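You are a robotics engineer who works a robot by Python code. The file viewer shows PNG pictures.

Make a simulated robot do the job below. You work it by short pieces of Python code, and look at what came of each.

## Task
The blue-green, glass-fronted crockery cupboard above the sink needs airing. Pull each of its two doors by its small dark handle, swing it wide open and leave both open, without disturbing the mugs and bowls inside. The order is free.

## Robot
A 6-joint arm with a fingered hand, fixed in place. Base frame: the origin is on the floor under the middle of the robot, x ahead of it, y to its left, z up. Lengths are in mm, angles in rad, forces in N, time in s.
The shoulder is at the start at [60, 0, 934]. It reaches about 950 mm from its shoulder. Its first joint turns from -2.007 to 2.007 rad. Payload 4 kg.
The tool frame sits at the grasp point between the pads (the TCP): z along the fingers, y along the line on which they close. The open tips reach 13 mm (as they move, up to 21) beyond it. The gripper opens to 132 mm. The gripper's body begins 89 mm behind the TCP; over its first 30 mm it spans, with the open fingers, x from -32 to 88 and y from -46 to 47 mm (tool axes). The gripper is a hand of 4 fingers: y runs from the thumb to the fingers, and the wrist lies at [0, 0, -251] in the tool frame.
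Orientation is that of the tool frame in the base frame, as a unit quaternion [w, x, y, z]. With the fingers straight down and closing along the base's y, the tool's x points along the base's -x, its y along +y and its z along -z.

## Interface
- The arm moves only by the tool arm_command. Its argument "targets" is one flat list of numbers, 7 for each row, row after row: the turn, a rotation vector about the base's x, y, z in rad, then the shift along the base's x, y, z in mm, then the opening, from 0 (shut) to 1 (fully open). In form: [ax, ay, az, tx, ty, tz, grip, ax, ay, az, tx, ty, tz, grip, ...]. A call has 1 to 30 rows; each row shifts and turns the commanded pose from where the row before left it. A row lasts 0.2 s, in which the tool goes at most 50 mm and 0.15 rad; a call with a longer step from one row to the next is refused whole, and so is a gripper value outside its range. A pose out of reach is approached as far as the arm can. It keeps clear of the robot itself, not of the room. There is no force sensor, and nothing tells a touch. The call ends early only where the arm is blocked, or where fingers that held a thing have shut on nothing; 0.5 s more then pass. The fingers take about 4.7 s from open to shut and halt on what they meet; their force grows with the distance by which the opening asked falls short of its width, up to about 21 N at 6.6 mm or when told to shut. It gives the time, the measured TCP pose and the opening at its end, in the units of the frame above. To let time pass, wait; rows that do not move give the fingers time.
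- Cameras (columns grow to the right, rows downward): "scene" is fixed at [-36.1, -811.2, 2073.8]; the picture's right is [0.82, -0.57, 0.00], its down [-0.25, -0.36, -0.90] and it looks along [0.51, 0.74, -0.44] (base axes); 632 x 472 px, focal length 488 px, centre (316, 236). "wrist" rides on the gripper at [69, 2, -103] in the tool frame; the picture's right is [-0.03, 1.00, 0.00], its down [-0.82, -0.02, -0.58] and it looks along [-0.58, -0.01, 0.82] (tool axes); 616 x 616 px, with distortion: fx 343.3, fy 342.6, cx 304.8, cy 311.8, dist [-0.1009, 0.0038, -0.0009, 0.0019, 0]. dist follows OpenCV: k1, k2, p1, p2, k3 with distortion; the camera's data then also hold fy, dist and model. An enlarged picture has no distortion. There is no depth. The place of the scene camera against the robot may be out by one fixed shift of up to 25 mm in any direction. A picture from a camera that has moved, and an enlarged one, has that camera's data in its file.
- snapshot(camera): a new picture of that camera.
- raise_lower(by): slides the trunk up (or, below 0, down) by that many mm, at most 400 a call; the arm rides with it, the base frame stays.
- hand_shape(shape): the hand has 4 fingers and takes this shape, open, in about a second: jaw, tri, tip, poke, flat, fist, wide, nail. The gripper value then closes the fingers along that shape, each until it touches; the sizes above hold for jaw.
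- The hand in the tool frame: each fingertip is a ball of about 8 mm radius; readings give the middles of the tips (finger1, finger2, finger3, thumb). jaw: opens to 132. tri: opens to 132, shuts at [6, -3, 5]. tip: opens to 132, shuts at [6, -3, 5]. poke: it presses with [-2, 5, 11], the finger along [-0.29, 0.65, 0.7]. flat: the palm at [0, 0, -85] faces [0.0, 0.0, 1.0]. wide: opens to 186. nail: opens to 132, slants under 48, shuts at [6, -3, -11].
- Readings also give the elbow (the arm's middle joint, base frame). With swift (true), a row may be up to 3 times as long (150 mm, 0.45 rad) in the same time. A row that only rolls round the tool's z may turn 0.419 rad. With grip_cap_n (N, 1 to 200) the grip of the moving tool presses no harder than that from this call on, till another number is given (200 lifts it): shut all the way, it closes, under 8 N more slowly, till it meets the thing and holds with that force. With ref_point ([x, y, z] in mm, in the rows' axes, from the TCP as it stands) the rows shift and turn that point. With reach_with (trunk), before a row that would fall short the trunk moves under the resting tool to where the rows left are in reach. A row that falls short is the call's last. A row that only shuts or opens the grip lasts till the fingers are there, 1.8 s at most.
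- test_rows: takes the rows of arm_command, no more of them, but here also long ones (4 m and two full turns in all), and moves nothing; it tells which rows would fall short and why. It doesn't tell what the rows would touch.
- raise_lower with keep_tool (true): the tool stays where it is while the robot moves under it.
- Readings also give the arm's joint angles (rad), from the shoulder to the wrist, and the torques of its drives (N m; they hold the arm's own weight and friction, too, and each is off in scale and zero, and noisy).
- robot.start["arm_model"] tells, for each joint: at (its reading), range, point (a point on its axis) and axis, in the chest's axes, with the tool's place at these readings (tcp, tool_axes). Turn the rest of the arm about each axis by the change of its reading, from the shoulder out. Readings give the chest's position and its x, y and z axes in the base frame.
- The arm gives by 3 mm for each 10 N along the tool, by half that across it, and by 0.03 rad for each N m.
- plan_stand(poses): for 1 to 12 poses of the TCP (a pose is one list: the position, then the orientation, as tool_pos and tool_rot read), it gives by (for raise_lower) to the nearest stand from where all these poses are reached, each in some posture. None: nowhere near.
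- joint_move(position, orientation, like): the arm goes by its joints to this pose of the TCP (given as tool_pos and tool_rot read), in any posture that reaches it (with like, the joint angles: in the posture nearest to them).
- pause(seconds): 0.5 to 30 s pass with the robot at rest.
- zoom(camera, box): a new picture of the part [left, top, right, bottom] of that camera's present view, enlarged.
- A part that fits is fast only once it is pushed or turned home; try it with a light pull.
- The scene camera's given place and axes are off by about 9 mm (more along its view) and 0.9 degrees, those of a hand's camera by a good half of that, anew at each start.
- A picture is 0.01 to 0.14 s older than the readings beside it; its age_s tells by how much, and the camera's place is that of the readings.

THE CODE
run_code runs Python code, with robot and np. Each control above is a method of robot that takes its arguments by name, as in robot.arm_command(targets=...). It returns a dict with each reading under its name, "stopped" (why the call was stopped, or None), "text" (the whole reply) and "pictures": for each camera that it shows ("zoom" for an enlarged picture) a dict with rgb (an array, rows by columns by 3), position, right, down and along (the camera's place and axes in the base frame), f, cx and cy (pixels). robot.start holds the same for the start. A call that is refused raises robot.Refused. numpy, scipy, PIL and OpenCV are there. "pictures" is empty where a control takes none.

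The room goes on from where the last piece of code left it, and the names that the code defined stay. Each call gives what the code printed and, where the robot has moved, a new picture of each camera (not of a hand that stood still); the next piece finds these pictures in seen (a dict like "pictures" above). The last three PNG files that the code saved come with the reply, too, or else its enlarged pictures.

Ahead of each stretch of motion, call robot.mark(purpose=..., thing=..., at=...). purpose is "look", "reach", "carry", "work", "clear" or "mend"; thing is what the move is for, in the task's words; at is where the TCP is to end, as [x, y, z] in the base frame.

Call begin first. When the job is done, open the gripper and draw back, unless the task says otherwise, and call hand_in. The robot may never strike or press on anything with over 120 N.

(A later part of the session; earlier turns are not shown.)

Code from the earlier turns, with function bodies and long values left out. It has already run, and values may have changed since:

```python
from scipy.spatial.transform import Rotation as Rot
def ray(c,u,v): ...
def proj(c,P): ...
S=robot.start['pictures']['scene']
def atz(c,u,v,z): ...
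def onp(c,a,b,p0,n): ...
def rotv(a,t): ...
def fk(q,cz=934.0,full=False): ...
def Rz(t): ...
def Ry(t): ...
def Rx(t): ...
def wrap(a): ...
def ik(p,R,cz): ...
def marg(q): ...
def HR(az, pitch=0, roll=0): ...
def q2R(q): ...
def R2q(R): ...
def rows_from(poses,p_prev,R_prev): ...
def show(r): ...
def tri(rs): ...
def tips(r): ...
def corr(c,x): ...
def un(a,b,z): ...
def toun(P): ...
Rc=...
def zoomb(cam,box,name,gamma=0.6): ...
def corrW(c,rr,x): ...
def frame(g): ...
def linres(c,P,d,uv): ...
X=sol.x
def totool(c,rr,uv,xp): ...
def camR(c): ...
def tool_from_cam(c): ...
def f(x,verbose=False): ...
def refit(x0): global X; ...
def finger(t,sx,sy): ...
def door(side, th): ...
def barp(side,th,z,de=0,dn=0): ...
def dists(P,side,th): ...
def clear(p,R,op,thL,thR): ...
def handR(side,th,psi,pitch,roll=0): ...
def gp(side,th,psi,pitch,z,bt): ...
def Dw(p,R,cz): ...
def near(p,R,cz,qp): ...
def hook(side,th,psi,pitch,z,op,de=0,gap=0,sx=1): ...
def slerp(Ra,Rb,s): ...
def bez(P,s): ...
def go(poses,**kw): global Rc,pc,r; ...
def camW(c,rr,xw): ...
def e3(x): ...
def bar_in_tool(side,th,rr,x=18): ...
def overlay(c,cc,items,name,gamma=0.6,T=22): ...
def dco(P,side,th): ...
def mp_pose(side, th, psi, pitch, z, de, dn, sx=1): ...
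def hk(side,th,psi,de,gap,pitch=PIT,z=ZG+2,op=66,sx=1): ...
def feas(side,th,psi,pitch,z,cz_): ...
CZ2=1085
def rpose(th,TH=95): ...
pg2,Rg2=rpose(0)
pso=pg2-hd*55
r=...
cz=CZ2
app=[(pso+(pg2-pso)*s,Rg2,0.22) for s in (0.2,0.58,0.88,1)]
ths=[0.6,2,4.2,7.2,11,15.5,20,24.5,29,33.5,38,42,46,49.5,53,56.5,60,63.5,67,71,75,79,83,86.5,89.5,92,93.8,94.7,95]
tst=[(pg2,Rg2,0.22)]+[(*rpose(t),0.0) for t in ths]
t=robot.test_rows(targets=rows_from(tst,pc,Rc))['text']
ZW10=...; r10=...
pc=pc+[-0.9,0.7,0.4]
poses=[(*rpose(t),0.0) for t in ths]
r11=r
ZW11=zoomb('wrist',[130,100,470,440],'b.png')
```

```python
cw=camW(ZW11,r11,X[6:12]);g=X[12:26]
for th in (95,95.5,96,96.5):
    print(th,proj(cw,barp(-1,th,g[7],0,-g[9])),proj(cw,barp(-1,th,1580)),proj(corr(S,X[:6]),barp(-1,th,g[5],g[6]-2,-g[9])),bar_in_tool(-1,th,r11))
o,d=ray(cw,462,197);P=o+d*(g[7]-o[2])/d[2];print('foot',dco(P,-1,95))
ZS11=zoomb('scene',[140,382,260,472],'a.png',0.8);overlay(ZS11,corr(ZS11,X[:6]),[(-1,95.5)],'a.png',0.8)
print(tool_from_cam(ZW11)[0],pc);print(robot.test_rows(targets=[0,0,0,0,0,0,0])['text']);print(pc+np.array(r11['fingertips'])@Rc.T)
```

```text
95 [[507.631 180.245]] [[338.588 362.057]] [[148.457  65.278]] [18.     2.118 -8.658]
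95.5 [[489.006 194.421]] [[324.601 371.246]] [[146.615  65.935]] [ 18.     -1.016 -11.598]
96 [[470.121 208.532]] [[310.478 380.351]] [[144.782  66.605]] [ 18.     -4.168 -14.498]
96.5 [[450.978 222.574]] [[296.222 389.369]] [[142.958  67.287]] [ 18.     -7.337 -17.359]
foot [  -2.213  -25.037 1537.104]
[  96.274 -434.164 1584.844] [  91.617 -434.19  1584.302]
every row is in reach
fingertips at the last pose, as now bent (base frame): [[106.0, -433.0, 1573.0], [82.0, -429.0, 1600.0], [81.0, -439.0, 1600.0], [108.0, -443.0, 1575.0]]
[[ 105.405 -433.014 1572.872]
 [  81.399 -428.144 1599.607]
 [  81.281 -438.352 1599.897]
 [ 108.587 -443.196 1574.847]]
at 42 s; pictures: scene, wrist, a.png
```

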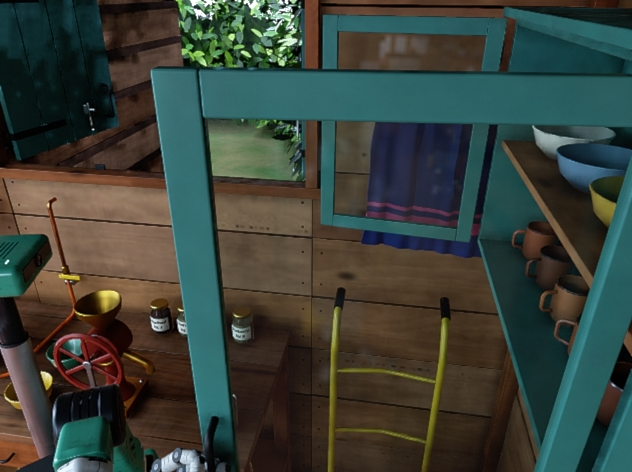

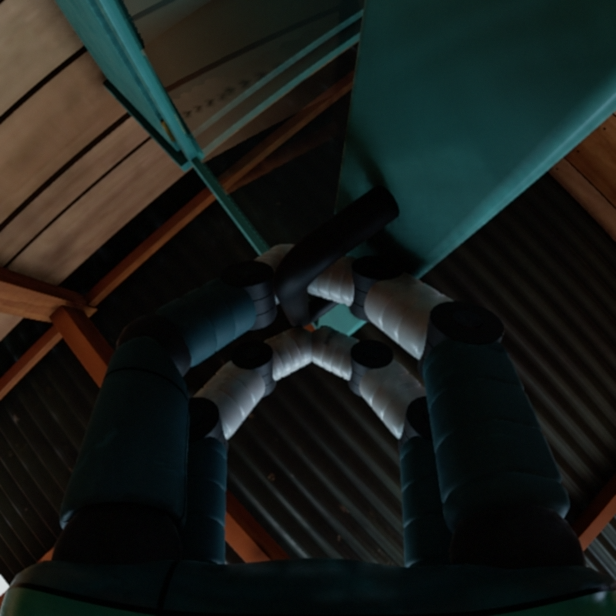

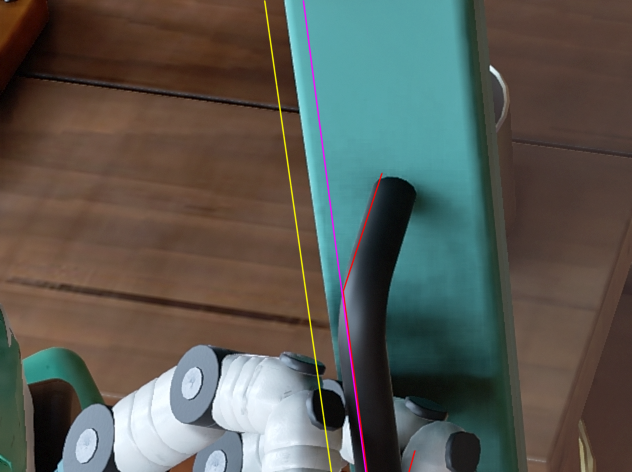

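```python
H_,e_,m_=door(-1,96);bt=barp(-1,96,1570,de=-3);sh=bt-barp(-1,96,1570)
pc=pc+[0.2,-0.3,0.2]
yb=(bt-pc)@Rc[:,1];print(yb)
hd=Rc[:,2].copy();hd[2]=0;hd/=np.linalg.norm(hd)
G=0.19
rel=[(pc+Rc[:,1]*(yb-1.5)*s+hd*k,Rc,G) for s,k in zip((0.05,0.25,0.5,0.75,1.0),(1,1,1,0,-1))]
pr=rel[-1][0];qa=ik(pr,Rc,cz)[1];qb=qa.copy();qb[4]=-0.12;qb[5]=-1.9;qb[1]-=0.04;qb[3]+=0.08
camP=np.array([[x,y,z] for x in(50,88) for y in(-20,20) for z in(-89,-120)])
away=[]
for s in (0.03,0.1,0.21,0.36,0.53,0.7,0.85,0.95,1):
    p,R=fk(qa+(qb-qa)*s,cz);p0_,R0_=fk(qa,cz);p=p+pr-p0_;R=Rot.from_matrix(R@R0_.T@Rc).as_matrix()
    away.append((p,R,G if s<0.2 else 1.0))
op=25
for i,(p,R,g_) in enumerate(rel[-1:]+away):
    if g_>0.5:op+=5.6
    c=clear(p-sh,R,op,95.4,96);cd=dists(camP@R.T+p-sh,-1,96)
    print(p.round(),{k:v[2:].round(1) for k,v in c.items()},round(cd[0].min()),round(cd[1].min()),round(marg(ik(p,R,cz)[1]),3))
print(clear(p-sh,R,132,95.4,96))
print(robot.test_rows(targets=rows_from(rel+away,pc,Rc))['text'])
```

```text
-7.768985631269584
[  90. -444. 1585.] {'f1': array([1.8, 7.2]), 'f2': array([21.2, 14.8]), 'f3': array([53.7, 16.9]), 'th': array([38.5, 10.1])} 23 62 0.064
[  87. -443. 1588.] {'f1': array([4. , 6.4]), 'f2': array([23.9, 17.6]), 'f3': array([55.9, 19.6]), 'th': array([40.6,  9.6])} 23 61 0.064
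[  79. -443. 1595.] {'f1': array([9.4, 6.6]), 'f2': array([30.9, 24.9]), 'f3': array([61. , 26.6]), 'th': array([45.5, 10.2])} 25 59 0.064
[  65. -442. 1605.] {'f1': array([17.3, 14.9]), 'f2': array([42.3, 39. ]), 'f3': array([71.5, 40.8]), 'th': array([55.7, 18.7])} 29 56 0.064
[  45. -439. 1618.] {'f1': array([31.6, 30.8]), 'f2': array([60.9, 60. ]), 'f3': array([87.4, 62.6]), 'th': array([69.1, 35. ])} 35 46 0.064
[  22. -435. 1630.] {'f1': array([52.1, 52.4]), 'f2': array([84.2, 85.7]), 'f3': array([108.4,  89.5]), 'th': array([85.5, 57.8])} 43 42 0.064
[  -3. -430. 1639.] {'f1': array([75.1, 77.1]), 'f2': array([108.8, 112.2]), 'f3': array([132.1, 117.4]), 'th': array([105.7,  84.1])} 54 46 0.064
[ -26. -425. 1644.] {'f1': array([ 96.5, 100.2]), 'f2': array([131.3, 135.8]), 'f3': array([154.6, 142.4]), 'th': array([126.1, 108.7])} 65 56 0.064
[ -41. -421. 1647.] {'f1': array([111.1, 115.9]), 'f2': array([146.5, 151.6]), 'f3': array([170.6, 159.4]), 'th': array([141.2, 125.8])} 73 64 0.064
[ -49. -419. 1647.] {'f1': array([118.4, 123.9]), 'f2': array([153.9, 159.5]), 'f3': array([179.4, 168.3]), 'th': array([149.8, 134.9])} 77 69 0.064
{'f1': array([1003.771, 1021.896,  118.763,  127.98 ]), 'f2': array([1025.098, 1043.862,  154.245,  163.372]), 'f3': array([1116.344, 1134.007,  183.681,  171.015]), 'th': array([1096.021, 1113.511,  152.847,  137.01 ])}
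every row is in reach
fingertips at the last pose, as now bent (base frame): [[-31.0, -422.0, 1647.0], [-64.0, -409.0, 1653.0], [-67.0, -419.0, 1654.0], [-32.0, -432.0, 1651.0]]
at 42 s; pictures: scene, wrist
```

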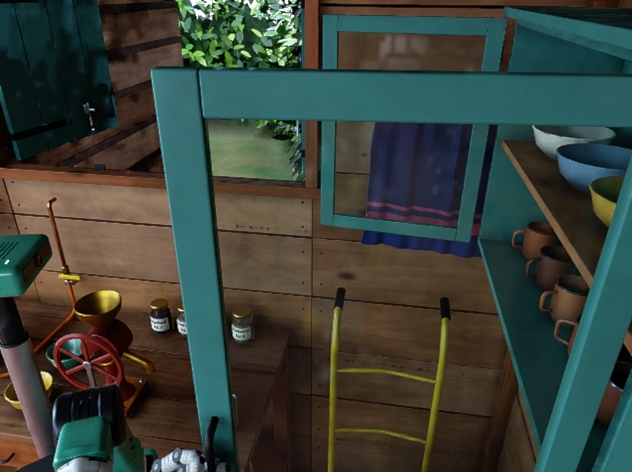

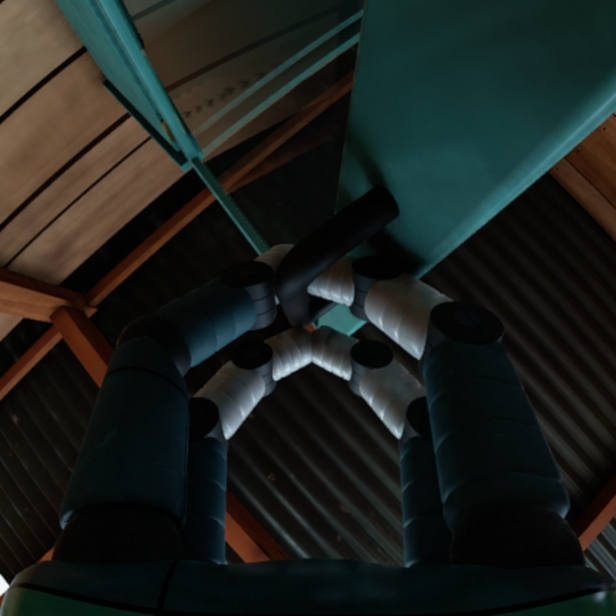

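```python
qb=qa.copy();qb[4]=-0.02;qb[5]=-1.88
away=[]
for s in (0.025,0.085,0.18,0.3,0.44,0.58,0.71,0.83,0.92,0.975,1):
    qq=qa+(qb-qa)*s;qq[1]-=0.22*s*s;qq[3]+=0.25*s*s
    p,R=fk(qq,cz);p=p+pr-p0_;R=Rot.from_matrix(R@R0_.T@Rc).as_matrix();away.append((p,R,G if s<0.2 else 1.0))
    cd=dists(camP@R.T+p-sh,-1,96);print(p.round(),np.min(list(clear(p-sh,R,25+50*s,95.4,96).values()),0)[2:].round(),round(cd[0].min()),round(cd[1].min()))
robot.mark(purpose='clear',thing='handle of the right cupboard door',at=[float(x) for x in away[-1][0]])
go(rel);r12=r
```

```text
[  87. -444. 1588.] [4. 7.] 24 61
[  79. -443. 1595.] [8. 8.] 26 59
[  66. -442. 1607.] [16. 16.] 29 55
[  49. -437. 1621.] [27. 31.] 32 44
[  29. -427. 1635.] [45. 51.] 36 39
[   8. -414. 1648.] [66. 74.] 41 42
[ -11. -398. 1658.] [89. 97.] 49 50
[ -28. -381. 1666.] [111. 117.] 60 62
[ -40. -366. 1670.] [130. 130.] 71 73
[ -48. -356. 1671.] [138. 138.] 78 80
[ -51. -351. 1672.] [141. 141.] 80 84
stopped None
clock 43.7
tool_pos [89.6, -443.2, 1585.3]
tool_rot [0.928, 0.009, 0.372, -0.026]
opening 26.1
fingertips [[18.1, 21.0, 5.6], [-17.5, 20.0, 5.3], [-18.0, -19.5, 4.8], [17.8, -21.0, 5.2]]
joint angles [1.89, 0.318, 0.0, 1.51, -0.798, -1.939, 0.005]
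joint torques [0.17, -13.23, 0.26, -5.58, 0.78, 0.11, -0.16]
chest position [-0.1, -0.1, 1083.8]
trunk travel left (down, up) [-792.0, 198.0]
err [-0.73   0.494  0.798] [-0.003 -0.005 -0.002]
at 44 s; pictures: scene, wrist
```

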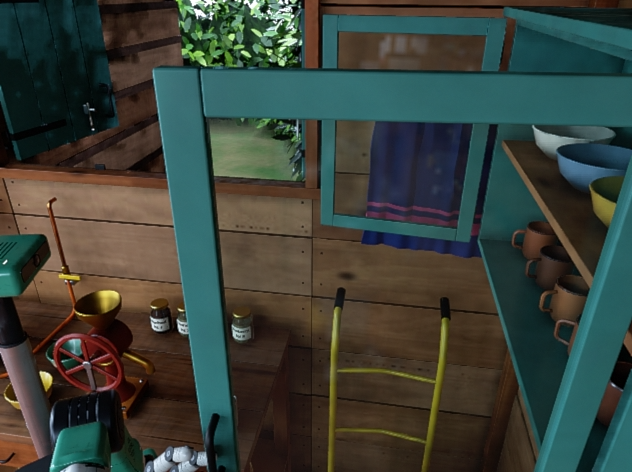

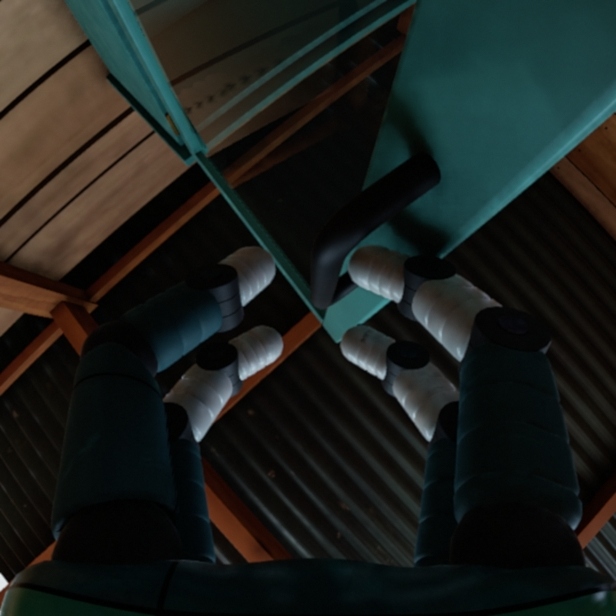

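```python
go(away+[(away[-1][0],away[-1][1],1.0)]);r13=r
Sf=robot.snapshot(camera='scene')['pictures']['scene'];overlay(Sf,corr(Sf,X[:6]),[(1,95.4),(-1,95)],'a.png',1)
Zf=zoomb('scene',[400,110,632,400],'b.png',0.8)
Wf=zoomb('wrist',[0,0,616,616],'c.png');overlay(Wf,camW(Wf,r13,X[6:12]),[(-1,95)],'c.png')
```

```text
stopped None
clock 46.4
tool_pos [-51.6, -351.3, 1671.9]
tool_rot [0.988, -0.009, 0.013, -0.154]
opening 131.9
fingertips [[17.6, 74.1, 4.9], [-17.9, 74.3, 4.9], [-18.2, -73.8, 4.6], [18.4, -74.3, 5.5]]
joint angles [1.894, 0.099, 0.0, 1.756, -0.023, -1.878, 0.009]
joint torques [0.11, -9.72, 0.0, -5.99, 0.16, 0.02, -0.14]
chest position [-0.2, -0.3, 1083.8]
trunk travel left (down, up) [-792.0, 198.0]
err [-0.32  -0.201  0.092] [ 0.003  0.003 -0.005]
at 46 s; pictures: scene, wrist, a.png, b.png, c.png
```

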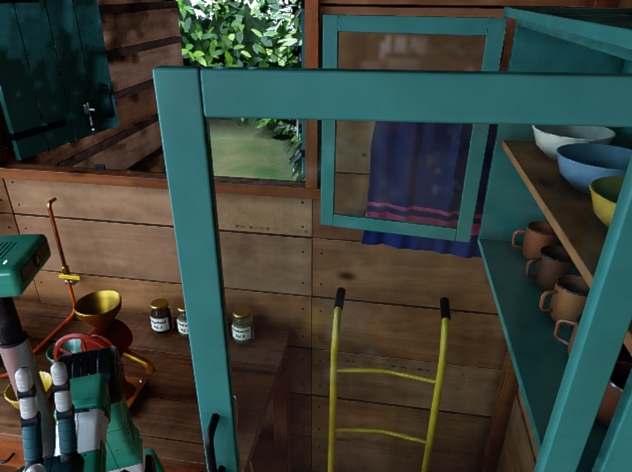

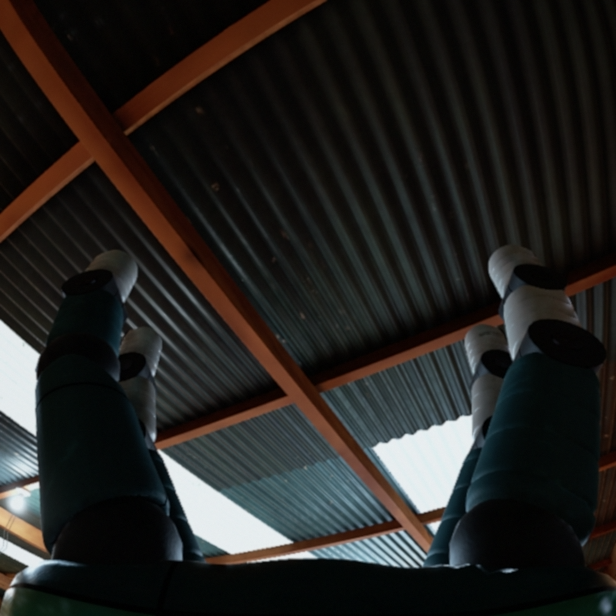

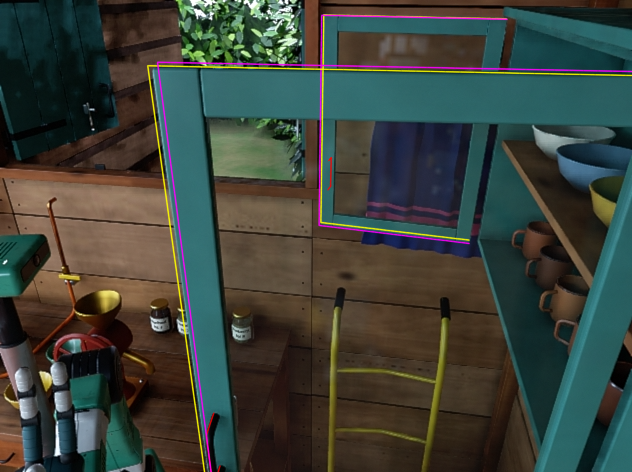

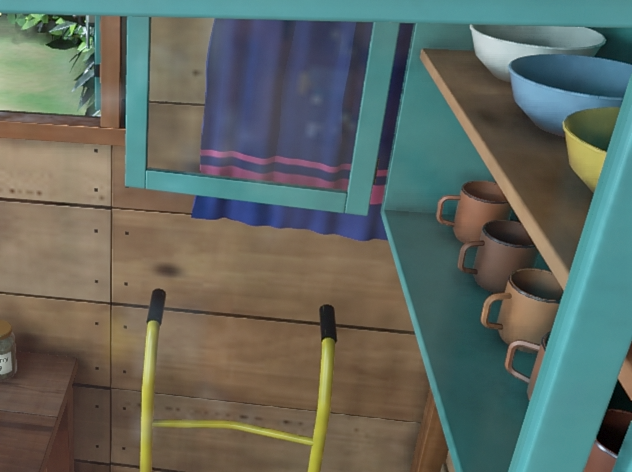

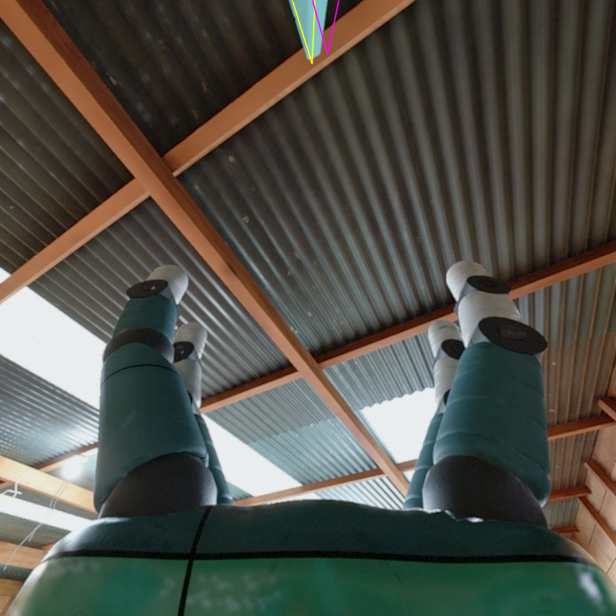

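Request:
hand_in()

```text
Handed in.
```

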